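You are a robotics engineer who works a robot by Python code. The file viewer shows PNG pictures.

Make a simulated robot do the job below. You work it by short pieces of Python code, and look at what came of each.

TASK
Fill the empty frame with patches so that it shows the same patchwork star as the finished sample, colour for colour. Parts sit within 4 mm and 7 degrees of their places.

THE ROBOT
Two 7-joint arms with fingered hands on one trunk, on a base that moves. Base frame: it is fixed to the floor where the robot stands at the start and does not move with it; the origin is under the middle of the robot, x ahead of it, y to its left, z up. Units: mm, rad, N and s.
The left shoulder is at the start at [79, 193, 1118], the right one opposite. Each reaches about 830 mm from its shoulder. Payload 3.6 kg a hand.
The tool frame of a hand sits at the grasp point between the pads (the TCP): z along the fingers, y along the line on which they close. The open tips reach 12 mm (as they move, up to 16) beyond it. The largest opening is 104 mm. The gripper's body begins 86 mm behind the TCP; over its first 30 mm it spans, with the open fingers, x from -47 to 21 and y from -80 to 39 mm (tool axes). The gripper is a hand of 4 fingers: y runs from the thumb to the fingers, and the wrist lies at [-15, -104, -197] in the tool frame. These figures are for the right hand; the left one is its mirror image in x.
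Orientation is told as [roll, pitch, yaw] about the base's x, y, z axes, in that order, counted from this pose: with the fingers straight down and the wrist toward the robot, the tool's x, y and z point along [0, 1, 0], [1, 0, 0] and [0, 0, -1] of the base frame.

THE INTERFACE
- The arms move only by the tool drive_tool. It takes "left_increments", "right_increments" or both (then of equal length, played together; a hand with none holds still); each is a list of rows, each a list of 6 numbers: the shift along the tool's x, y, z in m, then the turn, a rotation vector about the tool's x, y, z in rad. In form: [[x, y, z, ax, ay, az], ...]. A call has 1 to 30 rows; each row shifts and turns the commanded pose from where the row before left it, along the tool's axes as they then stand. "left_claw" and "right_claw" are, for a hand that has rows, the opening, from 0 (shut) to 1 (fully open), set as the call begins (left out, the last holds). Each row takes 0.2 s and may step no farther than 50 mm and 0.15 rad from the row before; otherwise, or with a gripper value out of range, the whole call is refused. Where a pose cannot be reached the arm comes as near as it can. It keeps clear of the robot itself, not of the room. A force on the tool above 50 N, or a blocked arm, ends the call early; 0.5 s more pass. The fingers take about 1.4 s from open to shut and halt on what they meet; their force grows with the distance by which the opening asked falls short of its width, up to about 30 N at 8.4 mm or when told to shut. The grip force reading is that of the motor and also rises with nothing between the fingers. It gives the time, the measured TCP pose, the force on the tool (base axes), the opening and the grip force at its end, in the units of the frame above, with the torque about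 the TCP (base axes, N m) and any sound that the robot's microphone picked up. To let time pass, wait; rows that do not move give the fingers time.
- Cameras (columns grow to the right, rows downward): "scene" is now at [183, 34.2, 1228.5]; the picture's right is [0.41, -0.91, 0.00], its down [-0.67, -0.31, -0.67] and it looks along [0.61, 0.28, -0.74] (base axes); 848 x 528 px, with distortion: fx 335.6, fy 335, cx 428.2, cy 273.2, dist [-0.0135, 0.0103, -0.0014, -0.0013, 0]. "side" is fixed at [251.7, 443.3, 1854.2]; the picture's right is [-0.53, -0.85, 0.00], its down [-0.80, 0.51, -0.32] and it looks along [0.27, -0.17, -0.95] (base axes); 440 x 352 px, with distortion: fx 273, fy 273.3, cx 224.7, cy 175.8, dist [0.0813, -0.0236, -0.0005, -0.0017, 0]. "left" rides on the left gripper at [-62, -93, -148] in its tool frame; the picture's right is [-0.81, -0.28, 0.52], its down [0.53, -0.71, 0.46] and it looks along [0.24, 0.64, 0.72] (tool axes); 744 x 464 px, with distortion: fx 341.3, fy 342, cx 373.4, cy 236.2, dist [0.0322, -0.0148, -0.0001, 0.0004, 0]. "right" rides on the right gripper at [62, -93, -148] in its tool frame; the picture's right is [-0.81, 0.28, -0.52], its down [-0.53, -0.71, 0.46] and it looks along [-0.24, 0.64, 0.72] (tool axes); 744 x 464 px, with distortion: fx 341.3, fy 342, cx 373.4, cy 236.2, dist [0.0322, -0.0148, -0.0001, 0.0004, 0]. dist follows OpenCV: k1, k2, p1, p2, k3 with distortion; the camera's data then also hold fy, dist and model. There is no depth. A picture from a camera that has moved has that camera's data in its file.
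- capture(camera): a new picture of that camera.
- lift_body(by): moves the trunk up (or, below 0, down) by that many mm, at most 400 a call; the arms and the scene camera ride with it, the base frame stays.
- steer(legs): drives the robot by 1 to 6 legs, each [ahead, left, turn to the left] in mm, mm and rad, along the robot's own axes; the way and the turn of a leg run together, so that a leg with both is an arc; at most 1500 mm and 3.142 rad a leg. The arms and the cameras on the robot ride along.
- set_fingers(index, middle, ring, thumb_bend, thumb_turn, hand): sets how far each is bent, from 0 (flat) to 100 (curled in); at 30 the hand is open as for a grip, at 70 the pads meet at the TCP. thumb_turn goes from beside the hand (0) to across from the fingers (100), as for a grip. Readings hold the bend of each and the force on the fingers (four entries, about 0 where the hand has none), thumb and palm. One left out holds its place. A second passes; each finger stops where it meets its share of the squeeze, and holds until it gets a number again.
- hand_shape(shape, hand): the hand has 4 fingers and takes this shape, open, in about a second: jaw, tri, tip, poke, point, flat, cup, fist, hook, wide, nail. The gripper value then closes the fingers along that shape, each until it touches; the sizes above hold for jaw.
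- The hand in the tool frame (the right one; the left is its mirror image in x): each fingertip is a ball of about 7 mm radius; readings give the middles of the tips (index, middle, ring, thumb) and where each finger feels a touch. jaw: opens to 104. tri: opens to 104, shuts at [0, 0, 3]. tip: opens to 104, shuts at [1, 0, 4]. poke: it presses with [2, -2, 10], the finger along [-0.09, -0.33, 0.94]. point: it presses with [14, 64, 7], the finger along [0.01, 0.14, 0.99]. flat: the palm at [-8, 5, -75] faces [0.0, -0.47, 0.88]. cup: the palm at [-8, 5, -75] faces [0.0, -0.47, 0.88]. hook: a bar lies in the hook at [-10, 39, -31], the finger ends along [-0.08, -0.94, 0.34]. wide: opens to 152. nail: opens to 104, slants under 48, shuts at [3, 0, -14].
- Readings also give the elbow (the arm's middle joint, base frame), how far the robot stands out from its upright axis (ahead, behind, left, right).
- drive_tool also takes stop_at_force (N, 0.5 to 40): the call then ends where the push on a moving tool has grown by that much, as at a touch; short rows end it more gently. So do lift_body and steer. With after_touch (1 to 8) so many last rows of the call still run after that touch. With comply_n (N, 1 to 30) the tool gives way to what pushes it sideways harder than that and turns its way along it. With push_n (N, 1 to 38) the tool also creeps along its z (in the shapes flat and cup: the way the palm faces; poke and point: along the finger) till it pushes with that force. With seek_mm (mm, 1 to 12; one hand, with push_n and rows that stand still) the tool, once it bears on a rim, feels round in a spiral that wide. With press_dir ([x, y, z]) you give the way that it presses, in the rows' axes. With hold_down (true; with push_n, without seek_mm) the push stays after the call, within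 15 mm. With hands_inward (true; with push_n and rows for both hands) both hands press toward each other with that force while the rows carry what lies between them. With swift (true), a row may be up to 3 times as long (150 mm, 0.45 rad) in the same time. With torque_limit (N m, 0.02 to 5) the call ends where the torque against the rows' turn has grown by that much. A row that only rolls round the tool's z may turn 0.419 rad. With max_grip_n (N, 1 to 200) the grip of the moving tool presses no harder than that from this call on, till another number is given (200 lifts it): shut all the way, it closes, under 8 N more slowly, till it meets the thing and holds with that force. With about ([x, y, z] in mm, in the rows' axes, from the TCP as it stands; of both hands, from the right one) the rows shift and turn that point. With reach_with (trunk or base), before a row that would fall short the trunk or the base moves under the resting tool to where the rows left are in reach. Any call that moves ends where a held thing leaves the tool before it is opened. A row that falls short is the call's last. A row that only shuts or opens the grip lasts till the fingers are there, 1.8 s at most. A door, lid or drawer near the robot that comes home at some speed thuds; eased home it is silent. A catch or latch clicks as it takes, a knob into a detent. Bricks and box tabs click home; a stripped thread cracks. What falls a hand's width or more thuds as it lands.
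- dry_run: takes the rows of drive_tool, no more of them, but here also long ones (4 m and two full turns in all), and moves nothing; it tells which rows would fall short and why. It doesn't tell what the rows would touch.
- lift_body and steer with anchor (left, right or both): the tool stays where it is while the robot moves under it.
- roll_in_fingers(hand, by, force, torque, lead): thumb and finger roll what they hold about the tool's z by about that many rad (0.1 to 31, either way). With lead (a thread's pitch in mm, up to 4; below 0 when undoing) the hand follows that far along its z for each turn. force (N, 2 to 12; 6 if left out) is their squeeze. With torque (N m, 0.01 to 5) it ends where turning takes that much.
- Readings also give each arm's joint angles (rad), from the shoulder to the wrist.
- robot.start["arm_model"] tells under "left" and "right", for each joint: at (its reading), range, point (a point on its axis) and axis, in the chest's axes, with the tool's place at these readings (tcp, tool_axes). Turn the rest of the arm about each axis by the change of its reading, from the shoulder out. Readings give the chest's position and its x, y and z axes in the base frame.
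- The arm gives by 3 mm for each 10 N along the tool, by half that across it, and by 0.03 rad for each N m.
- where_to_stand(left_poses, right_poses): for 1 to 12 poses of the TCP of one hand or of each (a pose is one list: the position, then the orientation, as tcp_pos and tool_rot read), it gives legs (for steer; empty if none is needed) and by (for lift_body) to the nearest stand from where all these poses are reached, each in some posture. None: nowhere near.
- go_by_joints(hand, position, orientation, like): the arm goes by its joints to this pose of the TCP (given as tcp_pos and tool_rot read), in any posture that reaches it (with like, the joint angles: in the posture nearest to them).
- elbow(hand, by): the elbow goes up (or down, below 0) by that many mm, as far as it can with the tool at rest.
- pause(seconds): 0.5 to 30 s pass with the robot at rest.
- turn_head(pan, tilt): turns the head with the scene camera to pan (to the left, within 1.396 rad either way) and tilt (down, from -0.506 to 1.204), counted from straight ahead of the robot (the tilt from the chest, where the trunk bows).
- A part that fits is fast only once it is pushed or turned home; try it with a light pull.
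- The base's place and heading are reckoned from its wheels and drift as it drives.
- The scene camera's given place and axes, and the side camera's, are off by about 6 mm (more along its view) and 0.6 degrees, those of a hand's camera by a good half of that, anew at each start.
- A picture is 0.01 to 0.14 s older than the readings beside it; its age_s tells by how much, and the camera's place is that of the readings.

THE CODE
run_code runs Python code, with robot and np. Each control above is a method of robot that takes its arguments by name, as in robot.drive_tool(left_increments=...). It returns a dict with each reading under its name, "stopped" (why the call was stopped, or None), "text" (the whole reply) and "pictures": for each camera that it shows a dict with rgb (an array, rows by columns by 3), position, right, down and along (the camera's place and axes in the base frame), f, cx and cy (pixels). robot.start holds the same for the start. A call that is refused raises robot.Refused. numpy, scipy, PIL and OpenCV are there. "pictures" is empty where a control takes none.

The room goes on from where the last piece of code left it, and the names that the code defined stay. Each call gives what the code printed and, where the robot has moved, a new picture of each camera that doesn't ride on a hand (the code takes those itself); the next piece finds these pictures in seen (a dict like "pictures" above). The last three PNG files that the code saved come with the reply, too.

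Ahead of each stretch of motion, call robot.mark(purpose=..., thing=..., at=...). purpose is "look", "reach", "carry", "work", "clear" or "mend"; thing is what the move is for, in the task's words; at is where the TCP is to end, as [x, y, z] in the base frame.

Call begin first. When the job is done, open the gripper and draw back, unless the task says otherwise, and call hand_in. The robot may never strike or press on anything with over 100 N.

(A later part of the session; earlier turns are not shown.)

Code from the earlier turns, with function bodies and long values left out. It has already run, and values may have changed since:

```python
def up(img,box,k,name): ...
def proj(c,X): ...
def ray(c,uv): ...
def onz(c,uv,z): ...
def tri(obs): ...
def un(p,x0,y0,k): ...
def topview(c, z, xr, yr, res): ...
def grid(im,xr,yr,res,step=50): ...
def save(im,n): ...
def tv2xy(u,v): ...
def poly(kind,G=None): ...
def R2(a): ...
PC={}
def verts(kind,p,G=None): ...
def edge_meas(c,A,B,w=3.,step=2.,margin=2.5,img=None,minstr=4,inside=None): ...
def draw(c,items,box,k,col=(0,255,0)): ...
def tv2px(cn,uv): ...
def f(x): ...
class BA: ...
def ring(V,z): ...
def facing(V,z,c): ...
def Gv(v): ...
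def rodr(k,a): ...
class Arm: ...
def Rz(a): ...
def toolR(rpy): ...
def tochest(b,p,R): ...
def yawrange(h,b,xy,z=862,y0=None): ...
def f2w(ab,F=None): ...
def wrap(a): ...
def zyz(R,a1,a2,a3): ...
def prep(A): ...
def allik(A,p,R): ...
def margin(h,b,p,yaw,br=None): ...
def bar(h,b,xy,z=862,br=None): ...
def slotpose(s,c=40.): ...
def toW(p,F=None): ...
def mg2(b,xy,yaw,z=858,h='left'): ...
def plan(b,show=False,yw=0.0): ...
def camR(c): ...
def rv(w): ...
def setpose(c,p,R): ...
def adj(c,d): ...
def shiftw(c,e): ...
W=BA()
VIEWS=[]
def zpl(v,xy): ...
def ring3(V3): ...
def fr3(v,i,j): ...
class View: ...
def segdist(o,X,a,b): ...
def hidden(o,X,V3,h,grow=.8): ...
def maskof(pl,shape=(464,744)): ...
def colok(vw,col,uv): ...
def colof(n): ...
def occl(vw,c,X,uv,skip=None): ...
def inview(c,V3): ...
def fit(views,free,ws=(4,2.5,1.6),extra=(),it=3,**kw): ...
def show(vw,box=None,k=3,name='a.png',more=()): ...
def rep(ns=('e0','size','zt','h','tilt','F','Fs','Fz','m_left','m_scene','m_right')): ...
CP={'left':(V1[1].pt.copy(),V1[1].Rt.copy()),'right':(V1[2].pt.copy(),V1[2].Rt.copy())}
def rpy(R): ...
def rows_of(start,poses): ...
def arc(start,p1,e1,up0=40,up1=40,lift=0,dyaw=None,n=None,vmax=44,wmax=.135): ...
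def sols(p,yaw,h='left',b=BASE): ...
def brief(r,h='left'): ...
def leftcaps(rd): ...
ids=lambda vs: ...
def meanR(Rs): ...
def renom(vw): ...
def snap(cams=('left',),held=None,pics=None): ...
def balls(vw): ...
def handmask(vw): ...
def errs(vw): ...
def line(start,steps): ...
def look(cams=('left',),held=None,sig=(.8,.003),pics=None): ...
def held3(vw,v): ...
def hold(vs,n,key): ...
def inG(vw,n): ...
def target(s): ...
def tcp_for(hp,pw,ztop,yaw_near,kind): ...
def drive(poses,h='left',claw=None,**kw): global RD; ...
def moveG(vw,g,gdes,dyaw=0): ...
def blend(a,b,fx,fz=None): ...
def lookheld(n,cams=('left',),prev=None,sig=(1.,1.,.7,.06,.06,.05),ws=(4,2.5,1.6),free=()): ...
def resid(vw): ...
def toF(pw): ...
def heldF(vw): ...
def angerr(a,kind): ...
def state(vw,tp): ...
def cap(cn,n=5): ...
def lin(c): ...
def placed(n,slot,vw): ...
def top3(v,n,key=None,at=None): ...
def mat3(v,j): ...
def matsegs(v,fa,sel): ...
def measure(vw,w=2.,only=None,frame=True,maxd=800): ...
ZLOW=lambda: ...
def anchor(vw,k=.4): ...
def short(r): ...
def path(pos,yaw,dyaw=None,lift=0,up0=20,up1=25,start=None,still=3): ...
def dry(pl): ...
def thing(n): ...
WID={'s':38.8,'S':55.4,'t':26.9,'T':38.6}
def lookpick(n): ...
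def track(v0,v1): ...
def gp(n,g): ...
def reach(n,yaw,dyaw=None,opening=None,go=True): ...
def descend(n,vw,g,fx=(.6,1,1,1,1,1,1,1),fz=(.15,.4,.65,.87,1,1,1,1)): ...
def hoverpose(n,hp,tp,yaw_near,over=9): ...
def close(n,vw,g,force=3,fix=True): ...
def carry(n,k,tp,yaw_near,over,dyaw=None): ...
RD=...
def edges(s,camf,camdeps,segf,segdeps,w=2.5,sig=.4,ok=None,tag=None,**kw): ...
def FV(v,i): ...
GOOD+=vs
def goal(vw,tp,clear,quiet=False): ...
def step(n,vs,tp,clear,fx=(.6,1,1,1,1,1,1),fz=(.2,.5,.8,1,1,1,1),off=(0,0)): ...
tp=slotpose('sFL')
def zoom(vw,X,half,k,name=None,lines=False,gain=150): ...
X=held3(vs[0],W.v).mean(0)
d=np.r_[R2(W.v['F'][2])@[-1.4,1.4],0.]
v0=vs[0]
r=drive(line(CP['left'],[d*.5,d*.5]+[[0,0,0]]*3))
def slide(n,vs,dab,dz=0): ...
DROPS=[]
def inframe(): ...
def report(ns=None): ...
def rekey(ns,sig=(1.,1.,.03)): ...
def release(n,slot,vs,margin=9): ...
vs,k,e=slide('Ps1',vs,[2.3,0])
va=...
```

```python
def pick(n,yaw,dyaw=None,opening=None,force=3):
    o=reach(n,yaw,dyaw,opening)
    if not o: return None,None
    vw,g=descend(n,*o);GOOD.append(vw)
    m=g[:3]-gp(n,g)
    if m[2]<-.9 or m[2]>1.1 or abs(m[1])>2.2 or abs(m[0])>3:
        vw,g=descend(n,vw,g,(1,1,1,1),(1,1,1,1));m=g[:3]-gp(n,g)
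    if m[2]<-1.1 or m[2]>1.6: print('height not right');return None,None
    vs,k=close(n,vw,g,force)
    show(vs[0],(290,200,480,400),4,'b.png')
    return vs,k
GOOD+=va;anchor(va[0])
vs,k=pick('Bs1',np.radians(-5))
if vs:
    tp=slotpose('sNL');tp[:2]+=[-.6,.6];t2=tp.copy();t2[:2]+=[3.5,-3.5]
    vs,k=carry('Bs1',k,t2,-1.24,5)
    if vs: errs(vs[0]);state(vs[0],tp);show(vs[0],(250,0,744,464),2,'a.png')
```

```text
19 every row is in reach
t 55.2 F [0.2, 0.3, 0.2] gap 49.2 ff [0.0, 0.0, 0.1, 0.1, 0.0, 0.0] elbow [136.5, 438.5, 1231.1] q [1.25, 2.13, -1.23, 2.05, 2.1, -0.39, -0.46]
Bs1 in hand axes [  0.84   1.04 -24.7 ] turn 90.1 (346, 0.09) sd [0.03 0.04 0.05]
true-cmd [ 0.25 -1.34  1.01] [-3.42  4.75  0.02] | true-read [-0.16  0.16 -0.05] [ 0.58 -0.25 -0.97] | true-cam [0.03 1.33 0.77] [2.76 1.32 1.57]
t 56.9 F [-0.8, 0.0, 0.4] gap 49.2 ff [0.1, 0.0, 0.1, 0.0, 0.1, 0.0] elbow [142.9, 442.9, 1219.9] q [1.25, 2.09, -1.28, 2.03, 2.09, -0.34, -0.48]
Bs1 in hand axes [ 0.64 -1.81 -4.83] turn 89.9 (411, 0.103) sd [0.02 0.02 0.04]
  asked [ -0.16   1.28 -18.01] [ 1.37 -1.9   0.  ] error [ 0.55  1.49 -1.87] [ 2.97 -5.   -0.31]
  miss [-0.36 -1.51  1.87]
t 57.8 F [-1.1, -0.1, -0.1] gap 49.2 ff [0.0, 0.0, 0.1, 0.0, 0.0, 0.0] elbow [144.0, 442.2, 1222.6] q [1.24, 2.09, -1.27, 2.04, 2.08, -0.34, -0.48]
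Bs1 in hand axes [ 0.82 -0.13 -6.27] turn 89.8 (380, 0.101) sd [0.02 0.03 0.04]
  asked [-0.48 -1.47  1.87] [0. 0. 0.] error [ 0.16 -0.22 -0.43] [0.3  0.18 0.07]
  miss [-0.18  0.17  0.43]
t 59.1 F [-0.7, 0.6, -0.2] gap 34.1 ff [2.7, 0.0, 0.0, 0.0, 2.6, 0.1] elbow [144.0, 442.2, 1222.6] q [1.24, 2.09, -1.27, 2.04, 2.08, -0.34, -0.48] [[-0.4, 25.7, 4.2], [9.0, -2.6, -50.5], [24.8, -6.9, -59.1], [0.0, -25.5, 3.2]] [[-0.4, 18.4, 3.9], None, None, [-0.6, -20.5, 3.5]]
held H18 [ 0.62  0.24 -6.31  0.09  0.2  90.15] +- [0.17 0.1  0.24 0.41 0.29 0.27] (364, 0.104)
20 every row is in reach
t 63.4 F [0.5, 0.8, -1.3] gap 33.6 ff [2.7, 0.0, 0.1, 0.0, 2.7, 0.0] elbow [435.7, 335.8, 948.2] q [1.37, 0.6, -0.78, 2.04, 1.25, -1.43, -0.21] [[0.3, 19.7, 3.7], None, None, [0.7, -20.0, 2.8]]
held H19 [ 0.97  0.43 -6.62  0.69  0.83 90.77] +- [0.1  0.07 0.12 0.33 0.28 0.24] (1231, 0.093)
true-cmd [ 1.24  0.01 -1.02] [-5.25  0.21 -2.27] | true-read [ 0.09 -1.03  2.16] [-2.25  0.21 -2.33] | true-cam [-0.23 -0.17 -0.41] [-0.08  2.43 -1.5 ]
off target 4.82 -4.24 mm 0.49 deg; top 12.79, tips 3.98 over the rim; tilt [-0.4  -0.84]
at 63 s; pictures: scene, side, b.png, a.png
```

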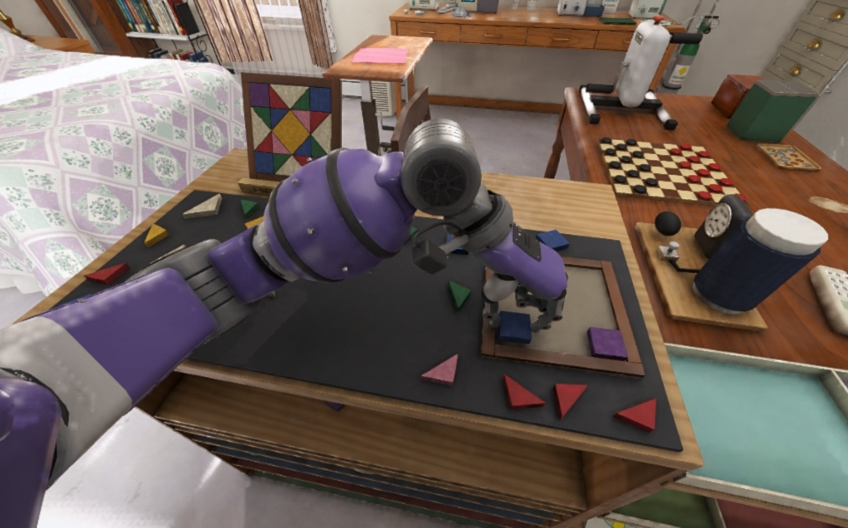

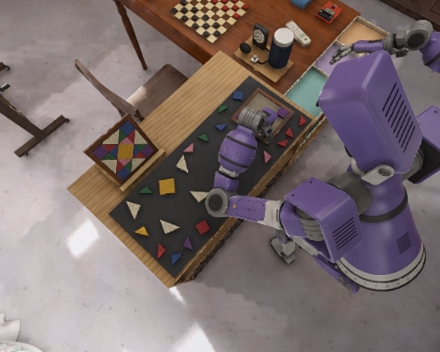

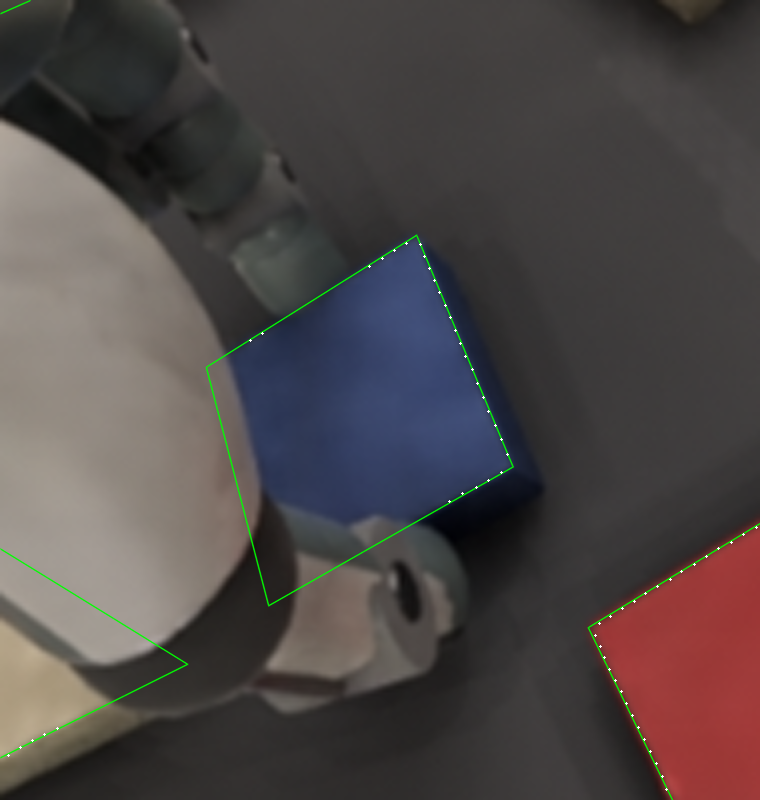

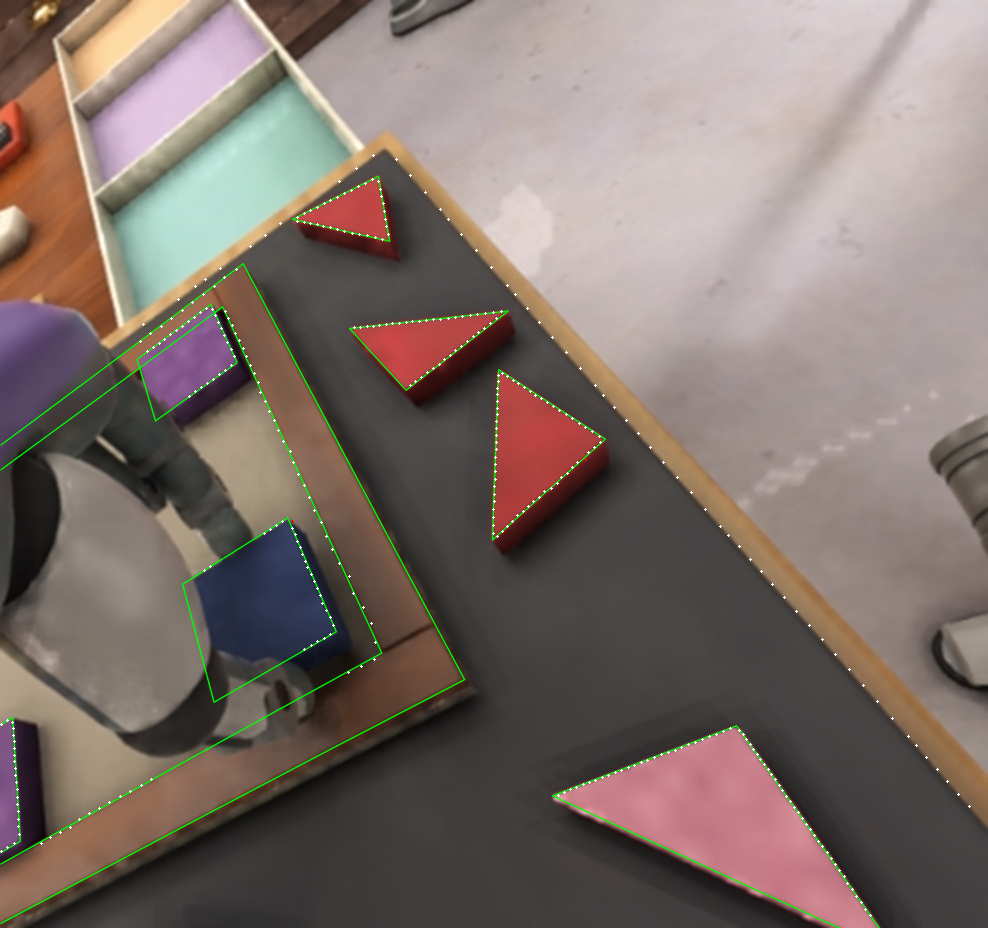

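```python
def seat(n,vs,tp,clear=1.0,extra=(0,0),hold_off=(0,0)):
    "down at the offset where it hangs (or hold_off from its place), then slide to its place"
    t2=tp.copy();t2[:2]+=extra;tg=goal(vs[0],t2,clear);a=CP['left']
    mid=(np.r_[tg[0][:2]+R2(W.v['F'][2])@hold_off,tg[0][2]],tg[1])
    pl=blend(a,mid,[.8,1,1] if a[0][2]-tg[0][2]>3.5 else [.7,1],[.25,.6,1] if a[0][2]-tg[0][2]>3.5 else [.5,1])+(blend(mid,tg,[.45,1]) if np.any(hold_off) else [])
    r=drive(pl+[pl[-1]]*3);print(short(r),r.get('left_touch'))
    v2,k=lookheld(n,('left','right','scene'));track(vs[0],v2[0]);print('NOW ',end='');e,zl=state(v2[0],tp);return v2,k,e,zl
anchor(vs[0])
vs,k,e,zl=seat('Bs1',vs,tp,extra=(-.2,.2),hold_off=(3.5,-3.5))
if e[0]<.6 and e[1]>-.6 and zl<2.2: va=release('Bs1','sNL',vs)
```

```text
off target 5.02 -4.44 mm 0.49 deg; top 12.79, tips 3.98 over the rim; tilt [-0.4  -0.84]
t 64.8 F [1.2, -0.4, 1.3] gap 33.6 ff [3.3, 0.0, 0.0, 0.0, 2.4, 0.0] elbow [430.6, 337.9, 947.0] q [1.36, 0.62, -0.78, 2.05, 1.26, -1.43, -0.22] [[-0.2, 20.1, 3.7], None, None, [-0.1, -19.0, 2.5]]
held H20 [ 1.46  0.5  -6.62 -0.26  0.74 90.64] +- [0.1  0.08 0.13 0.35 0.28 0.24] (1221, 0.094)
  asked [-6.17  2.61 -2.98] [-0.    0.   -8.55] error [1.46 0.88 0.6 ] [ 0.36  0.59 -0.17]
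NOW off target 1.53 0.09 mm -0.14 deg; top 10.42, tips 1.60 over the rim; tilt [ 0.53 -0.79]
at 65 s; pictures: scene, side
```

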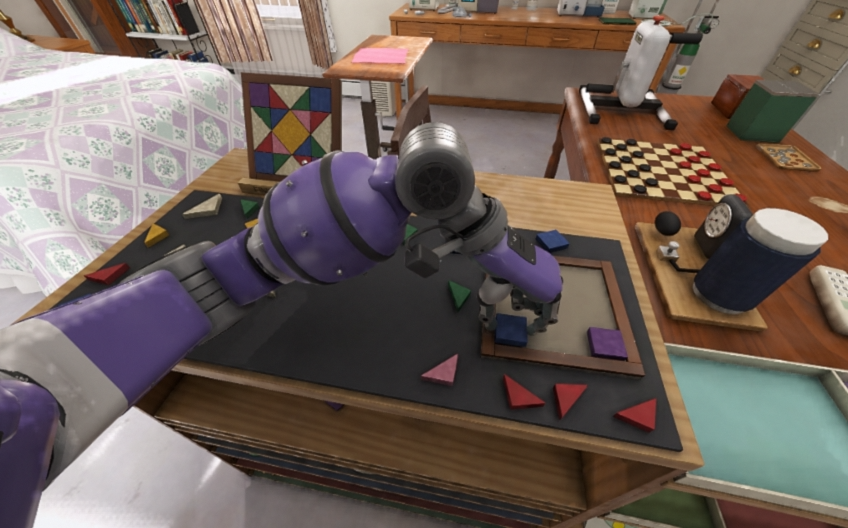

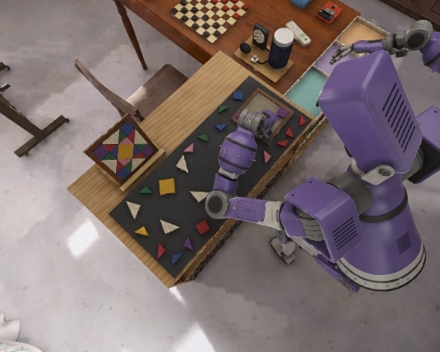

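```python
vs,k,e=slide('Bs1',vs,[-1.6,-.1],-.3)
if e[0]<.7 and e[1]>-.7: va=release('Bs1','sNL',vs)
```

```text
t 65.9 F [1.4, -1.5, 0.2] gap 35.5 ff [4.1, 0.0, 0.0, 0.0, 2.1, 0.0] elbow [430.4, 340.3, 949.1] q [1.35, 0.62, -0.78, 2.06, 1.26, -1.43, -0.21] [[0.0, 19.4, 3.8], None, None, [0.3, -19.2, 2.5]]
held H21 [ 2.04  0.98 -6.01 -0.49  1.25 90.38] +- [0.1  0.07 0.12 0.35 0.28 0.24] (1205, 0.091)
  asked [-1.48 -0.61 -0.3 ] [0. 0. 0.] error [-0.87  0.58 -0.16] [ 0.08 -0.69  0.58]
NOW off target -0.23 0.22 mm -0.36 deg; top 10.57, tips 1.14 over the rim; tilt [ 0.75 -1.27]
t 68.2 F [-0.4, -0.4, 0.1] gap 47.8 ff [0.1, 0.0, 0.1, 0.0, 0.0, 0.1] elbow [438.1, 340.5, 959.6] q [1.4, 0.61, -0.76, 2.07, 1.3, -1.47, -0.18]
(1246, 0.1)
drop moved it [1.44 0.23] hand axes [-0.25  1.44] -1.2 deg sd [0.07 0.07 0.25]
Bs1 sNL off 0.61 1.05 mm -1.6 deg |
at 68 s; pictures: scene, side, a.png
```

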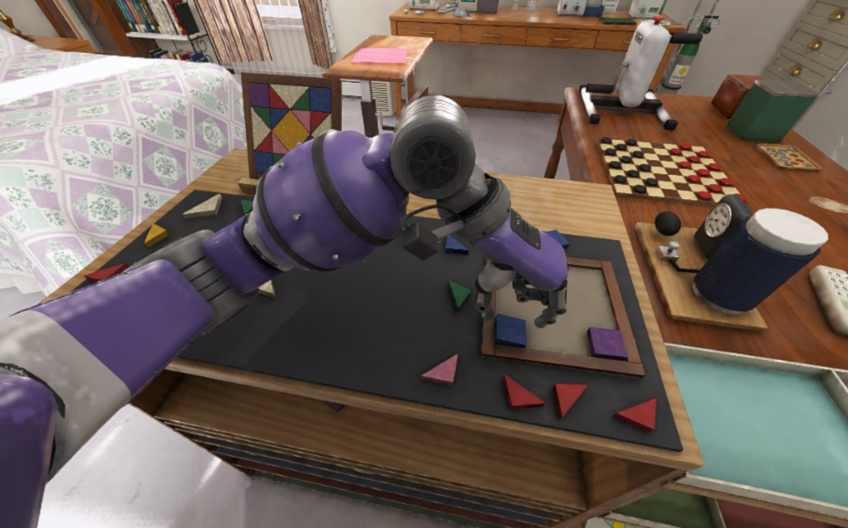

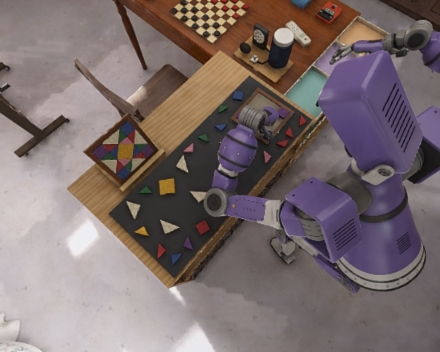

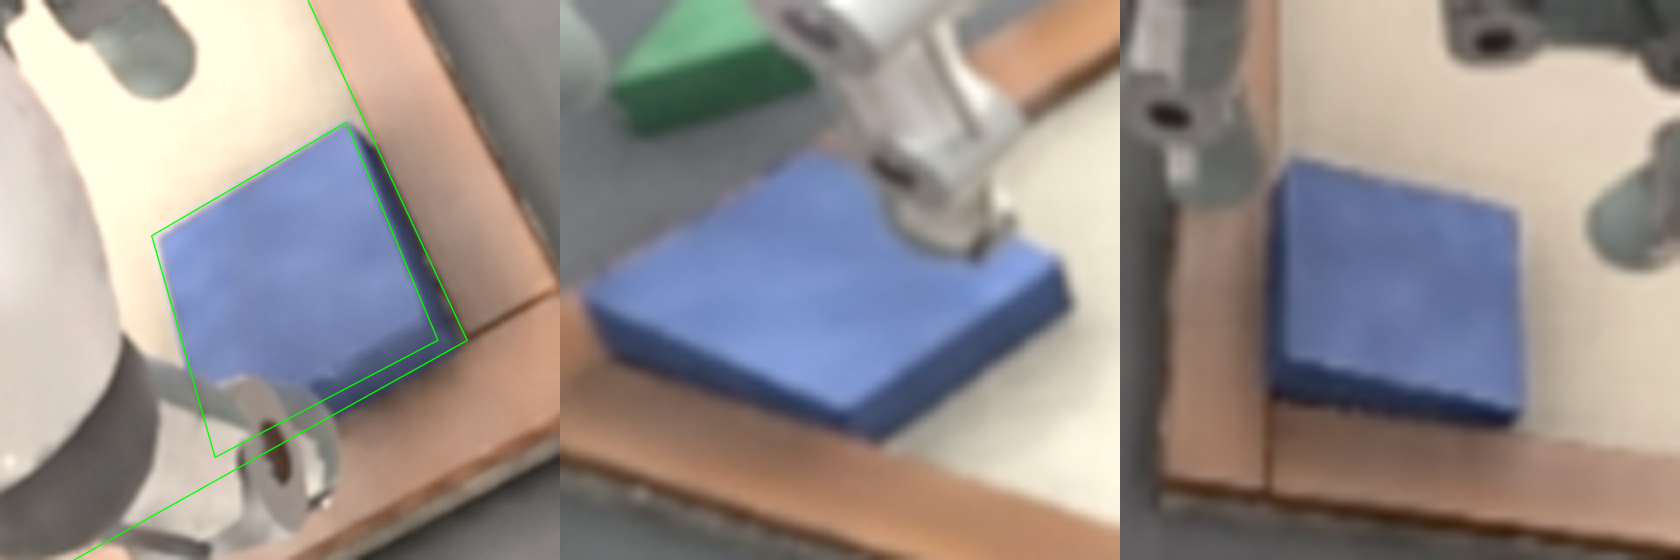

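```python
def top3(v,n,key=None,at=None):
    key=key or PC[n]['key'];at=at or PC[n]['at'];p=v[key];V=verts(PC[n]['kind'],p,Gv(v))
    z=zpl(v,V)+(0 if at=='mat' else v['zp'][0]);T=np.c_[V,z]
    if len(p)>3: m=T.mean(0);T=m+(T-m)@rv([p[4],p[5],0]).T+[0,0,p[3]]
    return T
def tiltfit(n,va,ws=(4,2.5,1.6),keep=False):
    old=PC[n]['key'];key=n+'_t%d'%len(W.v);p=W.v[old];W.par(key,np.r_[p,np.zeros(6-len(p))],[3,3,.1,3,.15,.15])
    for vw in va: vw.state[n]=(key,'frame')
    fit(va,[key],ws=ws,only=[n],frame=False);p=W.v[key];T=top3(W.v,n,key,'frame');nr=np.cross(T[1]-T[0],T[2]-T[0]);nr/=np.linalg.norm(nr)
    tl=np.degrees(R2(-W.v['F'][2])@nr[:2]);print(n,'raised %.2f +-%.2f tilt'%(p[3],W.sd[key][3]),tl,'+-',np.degrees(W.sd[key][4:]))
    if keep: PC[n]['key']=key
    else:
        for vw in va: vw.state[n]=(old,'frame')
    return p[3],tl,T,nr
dz,tl,T,nr=tiltfit('Bs1',va,keep=True);report(['Bs1'])
Fm=lambda X:np.c_[(X[:,:2]-W.v['F'][:2])@R2(W.v['F'][2]),X[:,2]-zpl(W.v,X)-W.v['Fz'][0]]
print(Fm(T));print(Fm(T-11.5*nr));pt,Rt=va[0].tool();print('tcp',Fm(pt[None]),'tips over rim',pt[2]+ZLOW()-zpl(W.v,pt)-W.v['Fz'][0])
X=T.mean(0);save(np.hstack([zoom(va[0],X,70,4,lines=True),zoom(va[1],X,40,7,lines=True),zoom(va[2],X,35,8,lines=True)]),'a.png')
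```

```text
Bs1 raised 0.61 +-0.12 tilt [-0.41 -2.78] +- [0.35 0.29]
Bs1 sNL off 0.50 0.99 mm -1.5 deg | 
[[-39.69  79.79   7.49]
 [-78.33  80.78   7.25]
 [-79.31  42.19   5.34]
 [-40.68  41.2    5.58]]
[[-39.61  80.35  -3.99]
 [-78.25  81.34  -4.24]
 [-79.23  42.75  -6.15]
 [-40.6   41.76  -5.9 ]]
tcp [[-61.78  63.24  40.16]] tips over rim 24.721786017940854
at 68 s; pictures: a.png
```

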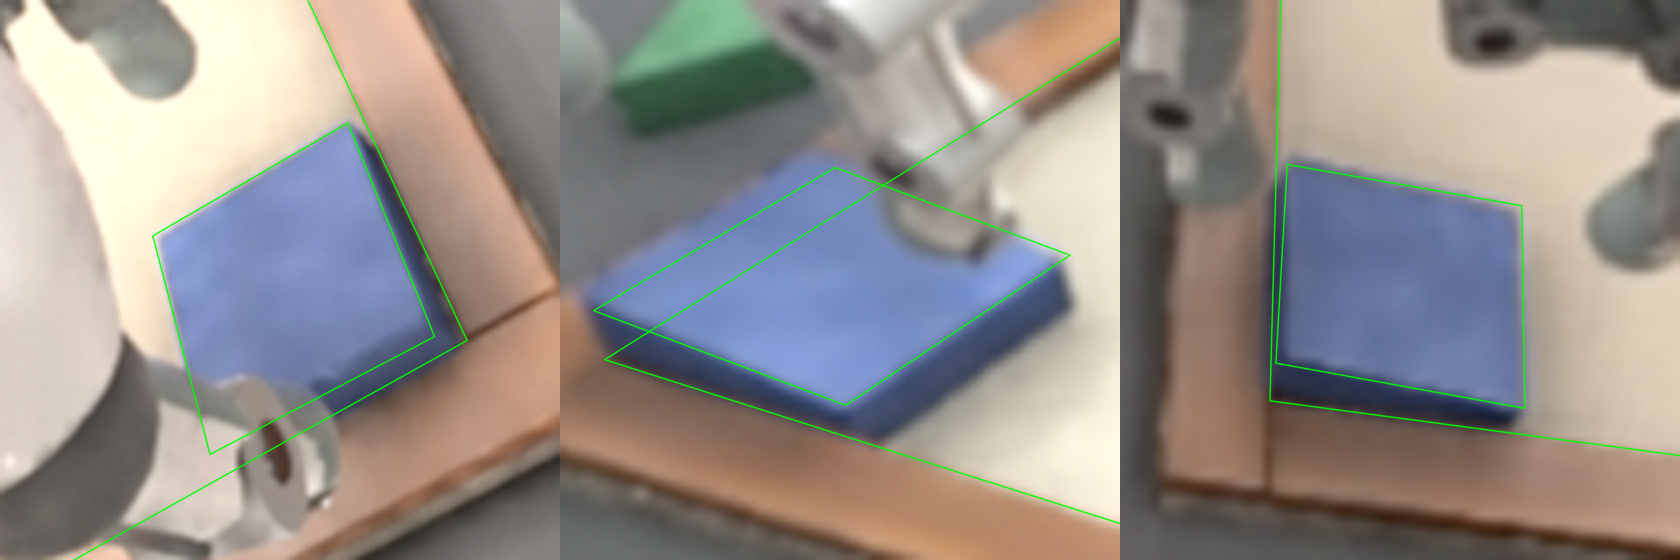

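```python
def tiltfit(n,va,keep=False,starts=None):
    old=PC[n]['key'];key=n+'_t%d'%len(W.v);p0=toW(PC[n]['rel'],W.v['F']);best=None;F=W.v['F'][2]
    for st in starts or [(0,0,0)]+[(2.8,.14*np.cos(a+F),.14*np.sin(a+F)) for a in np.arange(4)*np.pi/2]+[(5.5,0,0)]:
        W.par(key,np.r_[p0,st],[3,3,.1,4,.2,.2])
        for vw in va: vw.state[n]=(key,'frame')
        for w in (4,2.5,1.6):
            for vw in va: measure(vw,w,only=[n],frame=False)
            W.blocks=[b for vw in va for b in vw.blocks if b[1].tag[0]==n];r=W.solve([key],it=3)
        sc=np.exp(-.5*(r/.7)**2).sum()
        if best is None or sc>best[0]: best=(sc,W.v[key].copy(),W.sd[key].copy(),len(r))
    W.v[key]=p=best[1];T=top3(W.v,n,key,'frame');nr=np.cross(T[1]-T[0],T[2]-T[0]);nr/=np.linalg.norm(nr)
    tl=np.degrees(R2(-W.v['F'][2])@nr[:2]);print(n,'score %.0f/%d raised %.2f +-%.2f tilt'%(best[0],best[3],p[3],best[2][3]),tl,'+-',np.degrees(best[2][4:]))
    if keep: PC[n]['key']=key
    else:
        for vw in va: vw.state[n]=(old,'frame')
    return p[3],tl,T,nr
dz,tl,T,nr=tiltfit('Bs1',va,keep=True);report(['Bs1'])
print(Fm(T));print(Fm(T-11.5*nr))
X=T.mean(0);save(np.hstack([zoom(va[0],X,70,4,lines=True),zoom(va[1],X,40,7,lines=True),zoom(va[2],X,35,8,lines=True)]),'a.png')
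```

```text
Bs1 score 100/116 raised 2.96 +-0.07 tilt [-0.29 -9.93] +- [0.23 0.22]
Bs1 sNL off -0.41 0.64 mm 0.2 deg | 
[[-41.16  79.74  12.25]
 [-79.81  79.61  12.  ]
 [-79.65  41.55   5.28]
 [-41.    41.67   5.52]]
[[-41.11  81.73   0.92]
 [-79.75  81.61   0.68]
 [-79.59  43.54  -6.05]
 [-40.94  43.67  -5.81]]
at 68 s; pictures: a.png
```

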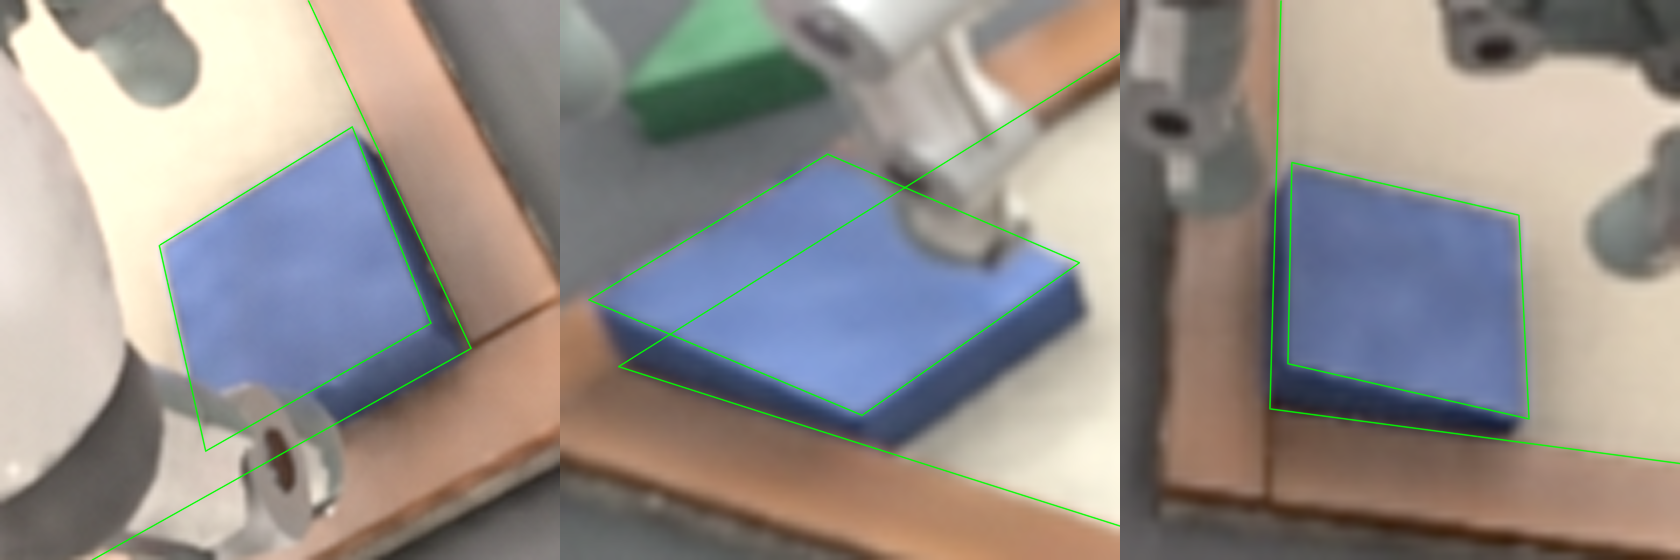

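```python
pt,Rt=va[0].tool();anchor(va[0]);Fr=R2(W.v['F'][2])
robot.mark(purpose='mend',thing='blue square patch',at=[float(x) for x in pt+[0,0,-23.3]])
d1=np.r_[Fr@[1.5,-1.5],0];d2=np.r_[Fr@[0,-6.0],0]
r=drive(line(CP['left'],[d1*.5+[0,0,-7],d1*.5+[0,0,-8],[0,0,-5],[0,0,-3.2],d2*.4,d2*.35,d2*.25]+[[0,0,0]]*3));print(short(r),r['left_fingertips'],r.get('left_touch'))
def recheck(n):
    PC[n]['rel']=toF(W.v[PC[n]['key']][:3]);vb=look(('left','right','scene'));fit(vb,ids(vb),ws=(6,4,2),only=[m for m in PC if m!=n],it=2)
    dz,tl,T,nr=tiltfit(n,vb,keep=True);report([n]);print(Fm(T-12*nr))
    pt,Rt=vb[0].tool();print('tcp',Fm(pt[None]),'tips over rim',pt[2]+ZLOW()-zpl(W.v,pt)-W.v['Fz'][0])
    X=T.mean(0);save(np.hstack([zoom(vb[0],X,70,4,lines=True),zoom(vb[1],X,40,7,lines=True),zoom(vb[2],X,35,8,lines=True)]),'a.png');return vb
vb=recheck('Bs1')
```

```text
t 70.3 F [-0.2, -0.3, -0.1] gap 47.8 ff [0.0, 0.1, 0.1, 0.0, 0.0, 0.1] elbow [435.0, 333.6, 945.4] q [1.36, 0.6, -0.79, 2.05, 1.25, -1.43, -0.21] [[-0.5, 30.7, 3.5], [8.1, -3.9, -46.9], [25.1, -7.8, -56.0], [-0.1, -31.4, 2.6]] None
Bs1 score 84/101 raised -0.03 +-0.08 tilt [-0.39 -0.14] +- [0.23 0.3 ]
Bs1 sNL off -0.42 -0.36 mm 1.3 deg | 
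[[-41.47  79.44  -6.03]
 [-80.11  78.54  -6.32]
 [-79.21  39.9   -6.43]
 [-40.57  40.81  -6.15]]
tcp [[-60.47  55.72  16.08]] tips over rim 0.638130600894538
at 70 s; pictures: scene, side, a.png
```

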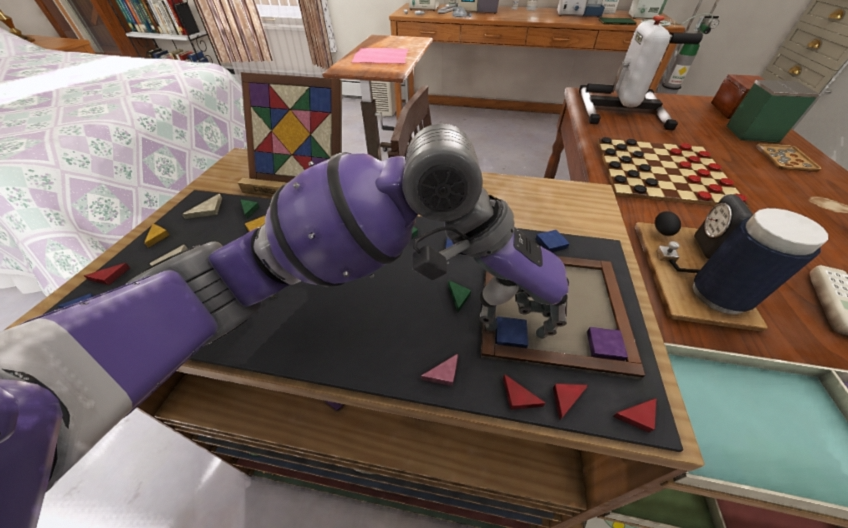

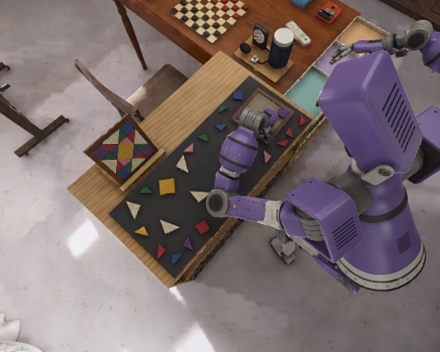

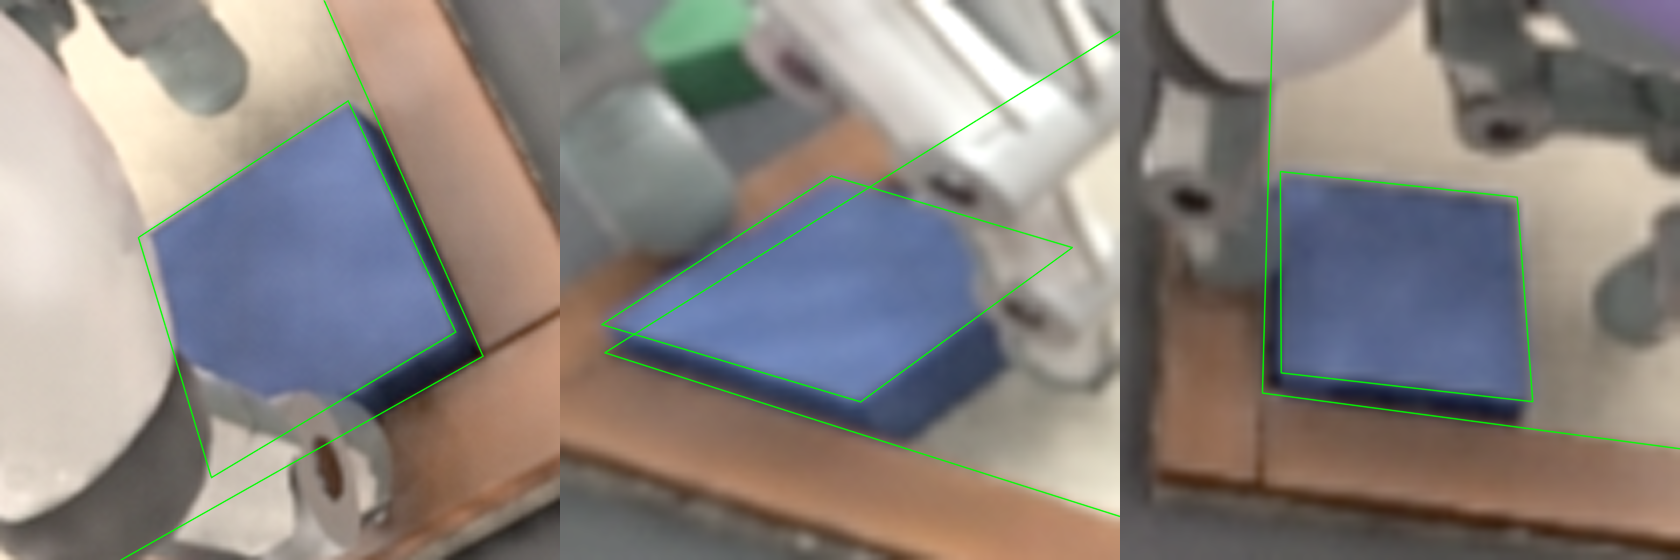

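```python
def flatten(n):
    key=n+'@%d'%len(W.v);W.par(key,W.v[PC[n]['key']][:3],[1,1,.03]);PC[n]['key']=key
flatten('Bs1');anchor(vb[0])
robot.mark(purpose='clear',thing='blue square patch',at=[float(x) for x in CP['left'][0]+[0,0,22]])
r=drive(line(CP['left'],[np.r_[Fr@[0,1.5],3],[0,0,8],[0,0,11]]))
vs,k=pick('Bs2',np.radians(-42))
if vs:
    tp=slotpose('sFR');tp[:2]+=[.2,-.2];t2=tp.copy();t2[:2]+=[-3.5,3.5]
    vs,k=carry('Bs2',k,t2,-1.24,5)
    if vs:
        errs(vs[0]);state(vs[0],tp);anchor(vs[0])
        vs,k,e,zl=seat('Bs2',vs,tp,hold_off=(-3,3));show(vs[0],(250,0,744,464),2,'a.png')
```

```text
13 every row is in reach
t 74.0 F [0.1, 0.3, -0.2] gap 47.6 ff [0.1, 0.0, 0.1, 0.0, 0.0, 0.0] elbow [514.3, 242.5, 994.3] q [1.65, 0.27, -0.82, 1.24, 0.97, -1.29, -0.13]
Bs2 in hand axes [  1.3    0.17 -24.74] turn 89.8 (157, 0.071) sd [0.08 0.08 0.16]
true-cmd [-0.72 -0.6   1.04] [4.83 1.63 5.81] | true-read [-0.59 -1.91  1.27] [0.83 0.63 0.51] | true-cam [0.47 0.29 1.25] [4.3  1.75 1.73]
t 75.7 F [-0.4, 0.0, 0.1] gap 47.6 ff [0.0, 0.1, 0.1, 0.0, 0.0, 0.1] elbow [510.1, 242.1, 987.2] q [1.62, 0.27, -0.82, 1.23, 0.96, -1.25, -0.14]
Bs2 in hand axes [ 0.87 -0.54 -6.92] turn 89.7 (116, 0.075) sd [0.12 0.08 0.17]
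  asked [  0.59   0.26 -18.04] [-1.93 -0.66 -0.  ] error [ 0.31 -0.04  0.22] [ 1.07  0.44 -0.9 ]
  miss [-0.13 -0.24 -0.22]
t 77.0 F [-0.1, 0.3, 0.5] gap 36.5 ff [2.4, 0.0, 0.0, 0.1, 2.5, 0.0] elbow [510.1, 242.1, 987.2] q [1.62, 0.27, -0.82, 1.23, 0.96, -1.25, -0.14] [[-0.8, 24.6, 3.4], [8.1, -3.8, -51.9], [24.8, -7.1, -60.4], [-0.3, -27.3, 3.0]] [[-0.7, 19.0, 4.2], None, None, [0.6, -19.9, 4.9]]
held H22 [-0.02 -0.97 -6.89 -0.13 -0.26 89.43] +- [0.16 0.1  0.24 0.4  0.28 0.26] (107, 0.063)
13 every row is in reach
t 79.8 F [-0.8, 0.6, -0.7] gap 35.8 ff [2.4, 0.1, 0.1, 0.0, 2.4, 0.0] elbow [519.0, 222.3, 989.5] q [1.64, 0.2, -0.86, 1.28, 1.21, -1.36, -0.49] [[-0.1, 19.5, 3.7], None, None, [0.3, -19.7, 3.2]]
held H23 [ 0.44 -0.84 -7.08  0.15  0.82 89.53] +- [0.13 0.09 0.19 0.34 0.29 0.25] (1277, 0.08)
true-cmd [0.65 1.02 0.8 ] [ 0.37 -1.26 -0.42] | true-read [ 0.26 -0.9   0.69] [ 0.37 -1.26 -0.97] | true-cam [ 0.04 -0.12  0.81] [0.28 0.88 0.22]
off target -2.42 3.79 mm 0.07 deg; top 14.15, tips 5.80 over the rim; tilt [-0.16 -0.74]
off target -2.42 3.79 mm 0.07 deg; top 14.15, tips 5.80 over the rim; tilt [-0.16 -0.74]
t 81.5 F [-0.2, -0.7, 0.5] gap 35.8 ff [2.6, 0.0, 0.1, 0.1, 2.4, 0.0] elbow [514.5, 216.5, 990.7] q [1.64, 0.19, -0.86, 1.25, 1.2, -1.35, -0.51] [[0.3, 18.6, 3.8], None, None, [0.4, -20.3, 3.1]]
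held H24 [ 0.36 -0.86 -6.96  0.53  0.78 89.67] +- [0.12 0.09 0.18 0.34 0.29 0.25] (1276, 0.082)
  asked [ 3.5  -2.82 -4.8 ] [0. 0. 0.] error [-0.81 -0.59 -0.36] [ 0.83 -1.05 -0.14]
NOW off target -0.96 -0.22 mm 0.20 deg; top 9.12, tips 0.64 over the rim; tilt [-0.59 -0.66]
at 82 s; pictures: scene, side, b.png, a.png
```

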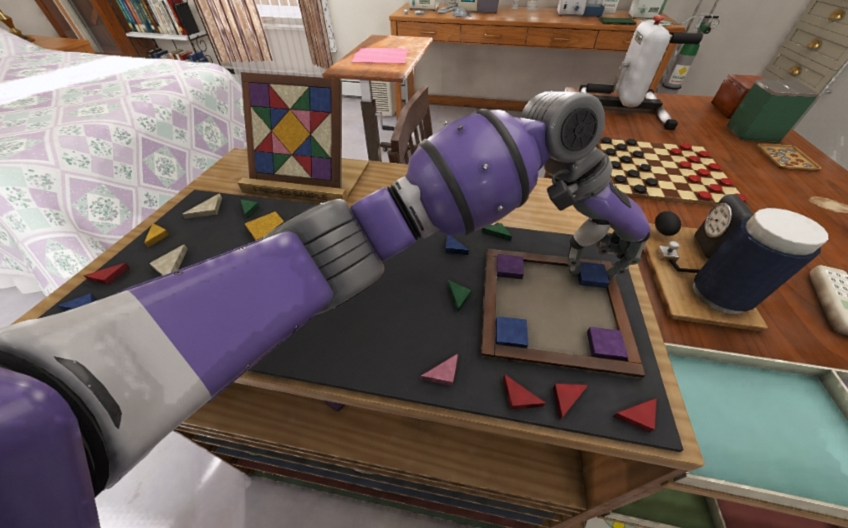

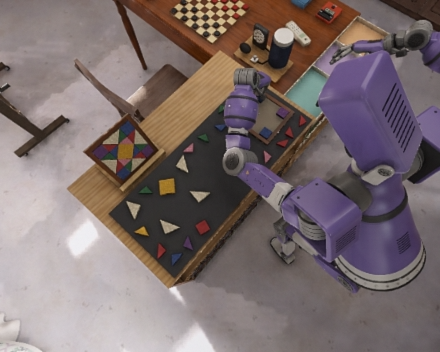

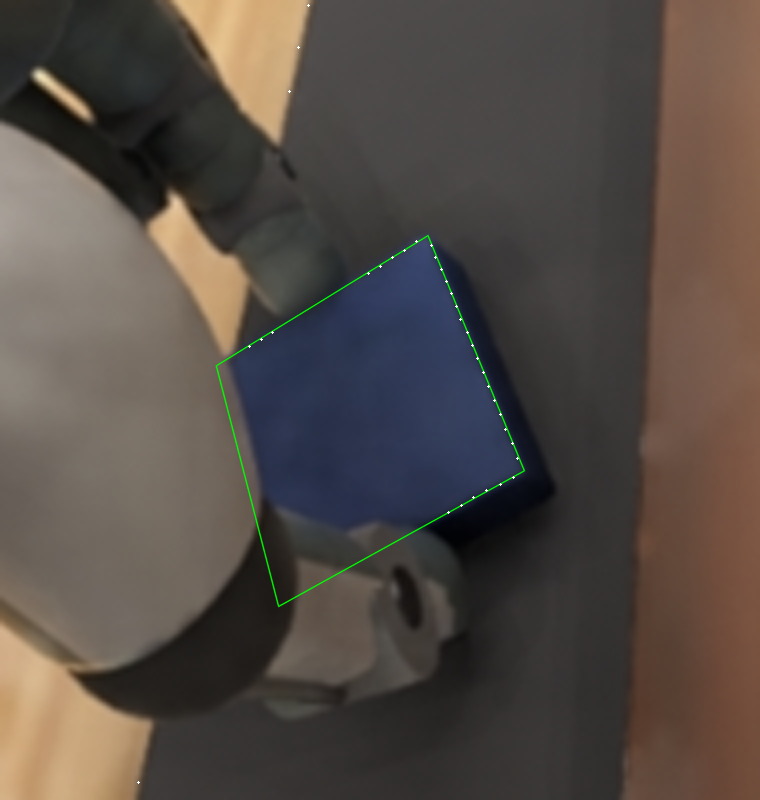

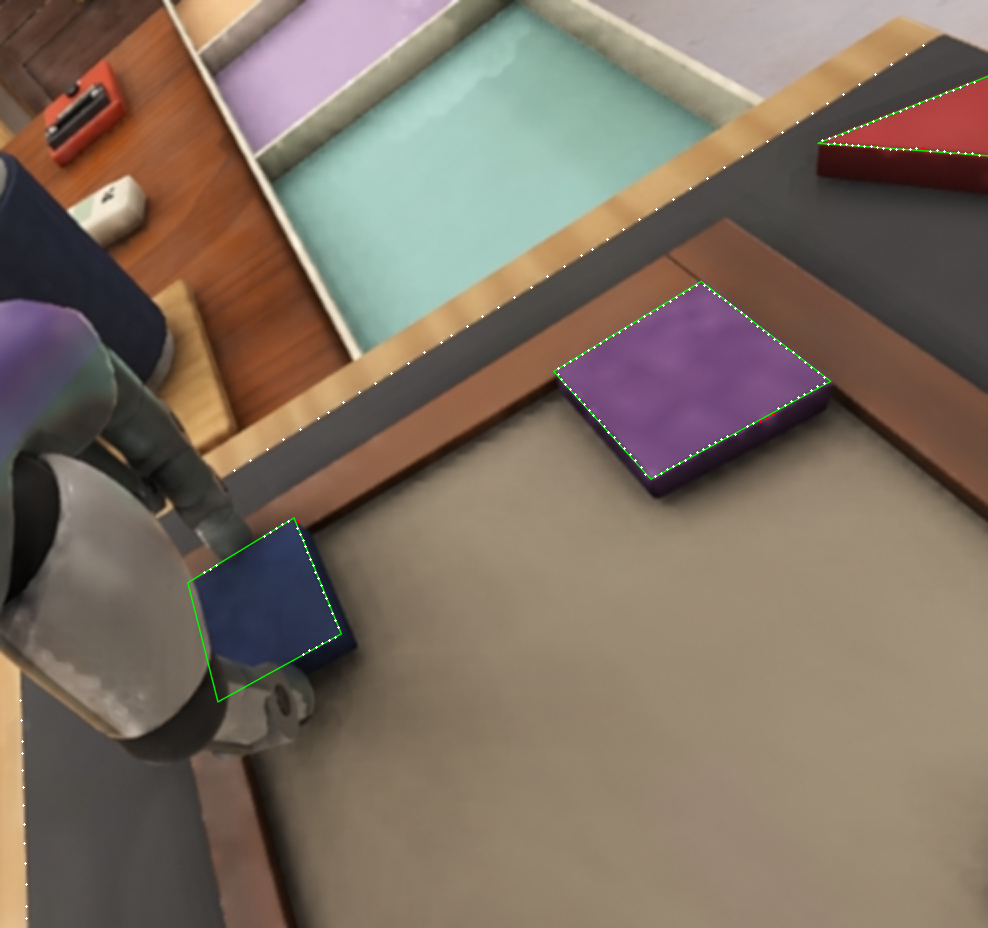

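```python
def frsegs(v,i,j,sel):
    out=[]
    for a,b in ring3(fr3(v,i,j)):
        t=np.linspace(0.01,.99,4)[:,None];p=a+(b-a)*t;out.append(np.stack([p[:-1],p[1:]],1))
    out=np.concatenate(out);return out if sel is None else out[sel]
_measure=measure
def measure(vw,w=2.,only=None,frame=True,maxd=800):
    _measure(vw,w,only,False,maxd)
    v=W.v;c=vw.cam(v);m=fr3(v,0,0).mean(0)
    if not frame or np.linalg.norm(c['position']-m)>maxd+200: return
    T=BA();T.v=v
    def mk(col,sg):
        def ok(c,X,M):
            g=~occl(vw,c,X,M[:,2:4],None)
            if col:
                s=np.sign(((proj(c,X+(m-X)*.05*sg)-M[:,2:4])*M[:,4:6]).sum(1));g&=colok(vw,col,M[:,2:4]+M[:,4:6]*s[:,None]*2.2)
            return g
        return ok
    for i,j,col,sg,tag in((1,0,'F',1,'Fo'),(0,0,'F',-1,'Fi'),(0,1,None,1,'Fb')):
        S=frsegs(v,i,j,None);sel=np.zeros(len(S),bool)
        for q,(A,B_) in enumerate(S):
            if not inview(c,S[q]): continue
            a,b=proj(c,[(A+B_)/2,(A+B_)/2-[0,0,6]]);e=np.diff(proj(c,[A,B_]),axis=0)[0];px=(b-a)@np.array([-e[1],e[0]])/np.linalg.norm(e)*(1 if i else -1)
            sel[q]=(px>3) if j else (px>3 or px<(0 if i else -1))
        if j and any(s[1]=='frame' for s in vw.state.values()) and sum(s[1]=='frame' for s in vw.state.values())>4: continue
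        if sel.any(): T.edges(vw.cam,vw.deps,lambda v,sel=sel,i=i,j=j:frsegs(v,i,j,sel),['F','Fs','Fz','zt','tilt'],w=w,step=6,margin=3,minstr=1.2,sig=.4 if tag=='Fo' else .7,ok=mk(col,sg),tag=('F',tag))
    vw.blocks=vw.blocks+T.blocks
print(fit(vs,ids(vs)+[k],ws=(2.5,1.6)));e,zl=state(vs[0],tp);resid(vs[0])
vs,k,e=slide('Bs2',vs,[-e[0]*.9,-e[1]*.5],0)
if -.7<e[0]<.5 and -.5<e[1]<.7: va=release('Bs2','sFR',vs);tiltfit('Bs2',va)
```

```text
(1516, 0.079)
off target -0.94 -0.12 mm 0.24 deg; top 9.11, tips 0.63 over the rim; tilt [-0.6  -0.66]
left R4t0:-0.09(24) R4t1:0.08(24) Ps2t0:0.10(28) Ps2t1:0.16(22) Ps2t2:0.29(23) Ps2t3:-0.01(19) Bs2t0:0.03(6) Bs2t1:0.04(17) Bs2t2:-0.05(8) Mm1:0.13(12) Mm2:0.05(10) Mm3:0.03(9) Mm4:-0.04(8) Mm5:-0.07(6) Mm8:0.03(3) Mm9:-0.01(9) Mm10:-0.11(1) FFo0:-0.00(3) FFo1:0.03(22) FFo2:-0.04(21) FFo3:-0.02(18) FFo4:-0.22(5) FFo6:0.41(13) FFi0:-0.04(11) FFi1:-0.03(5) FFi2:-0.16(4) FFi3:-0.12(15) FFi4:-0.16(3) FFi6:-0.43(14) FFb0:-0.19(11) FFb1:-0.15(5) FFb2:-0.06(4) FFb3:0.03(14) FFb4:-0.00(3) FFb6:-0.05(6)
t 82.6 F [0.0, 0.9, 0.5] gap 35.8 ff [2.4, 0.0, 0.0, 0.0, 2.4, 0.0] elbow [516.8, 217.8, 989.0] q [1.64, 0.19, -0.86, 1.25, 1.2, -1.35, -0.51] [[-0.4, 18.9, 3.6], None, None, [-0.2, -19.8, 3.9]]
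held H25 [ 0.4  -0.84 -7.02  0.55  0.77 89.64] +- [0.11 0.08 0.16 0.34 0.29 0.25] (1512, 0.078)
  asked [0.78 0.33 0.  ] [0. 0. 0.] error [-0.83 -0.18 -0.12] [-0.45 -0.19  0.21]
NOW off target -0.92 -0.01 mm 0.21 deg; top 8.93, tips 0.51 over the rim; tilt [-0.58 -0.63]
at 83 s; pictures: scene, side
```

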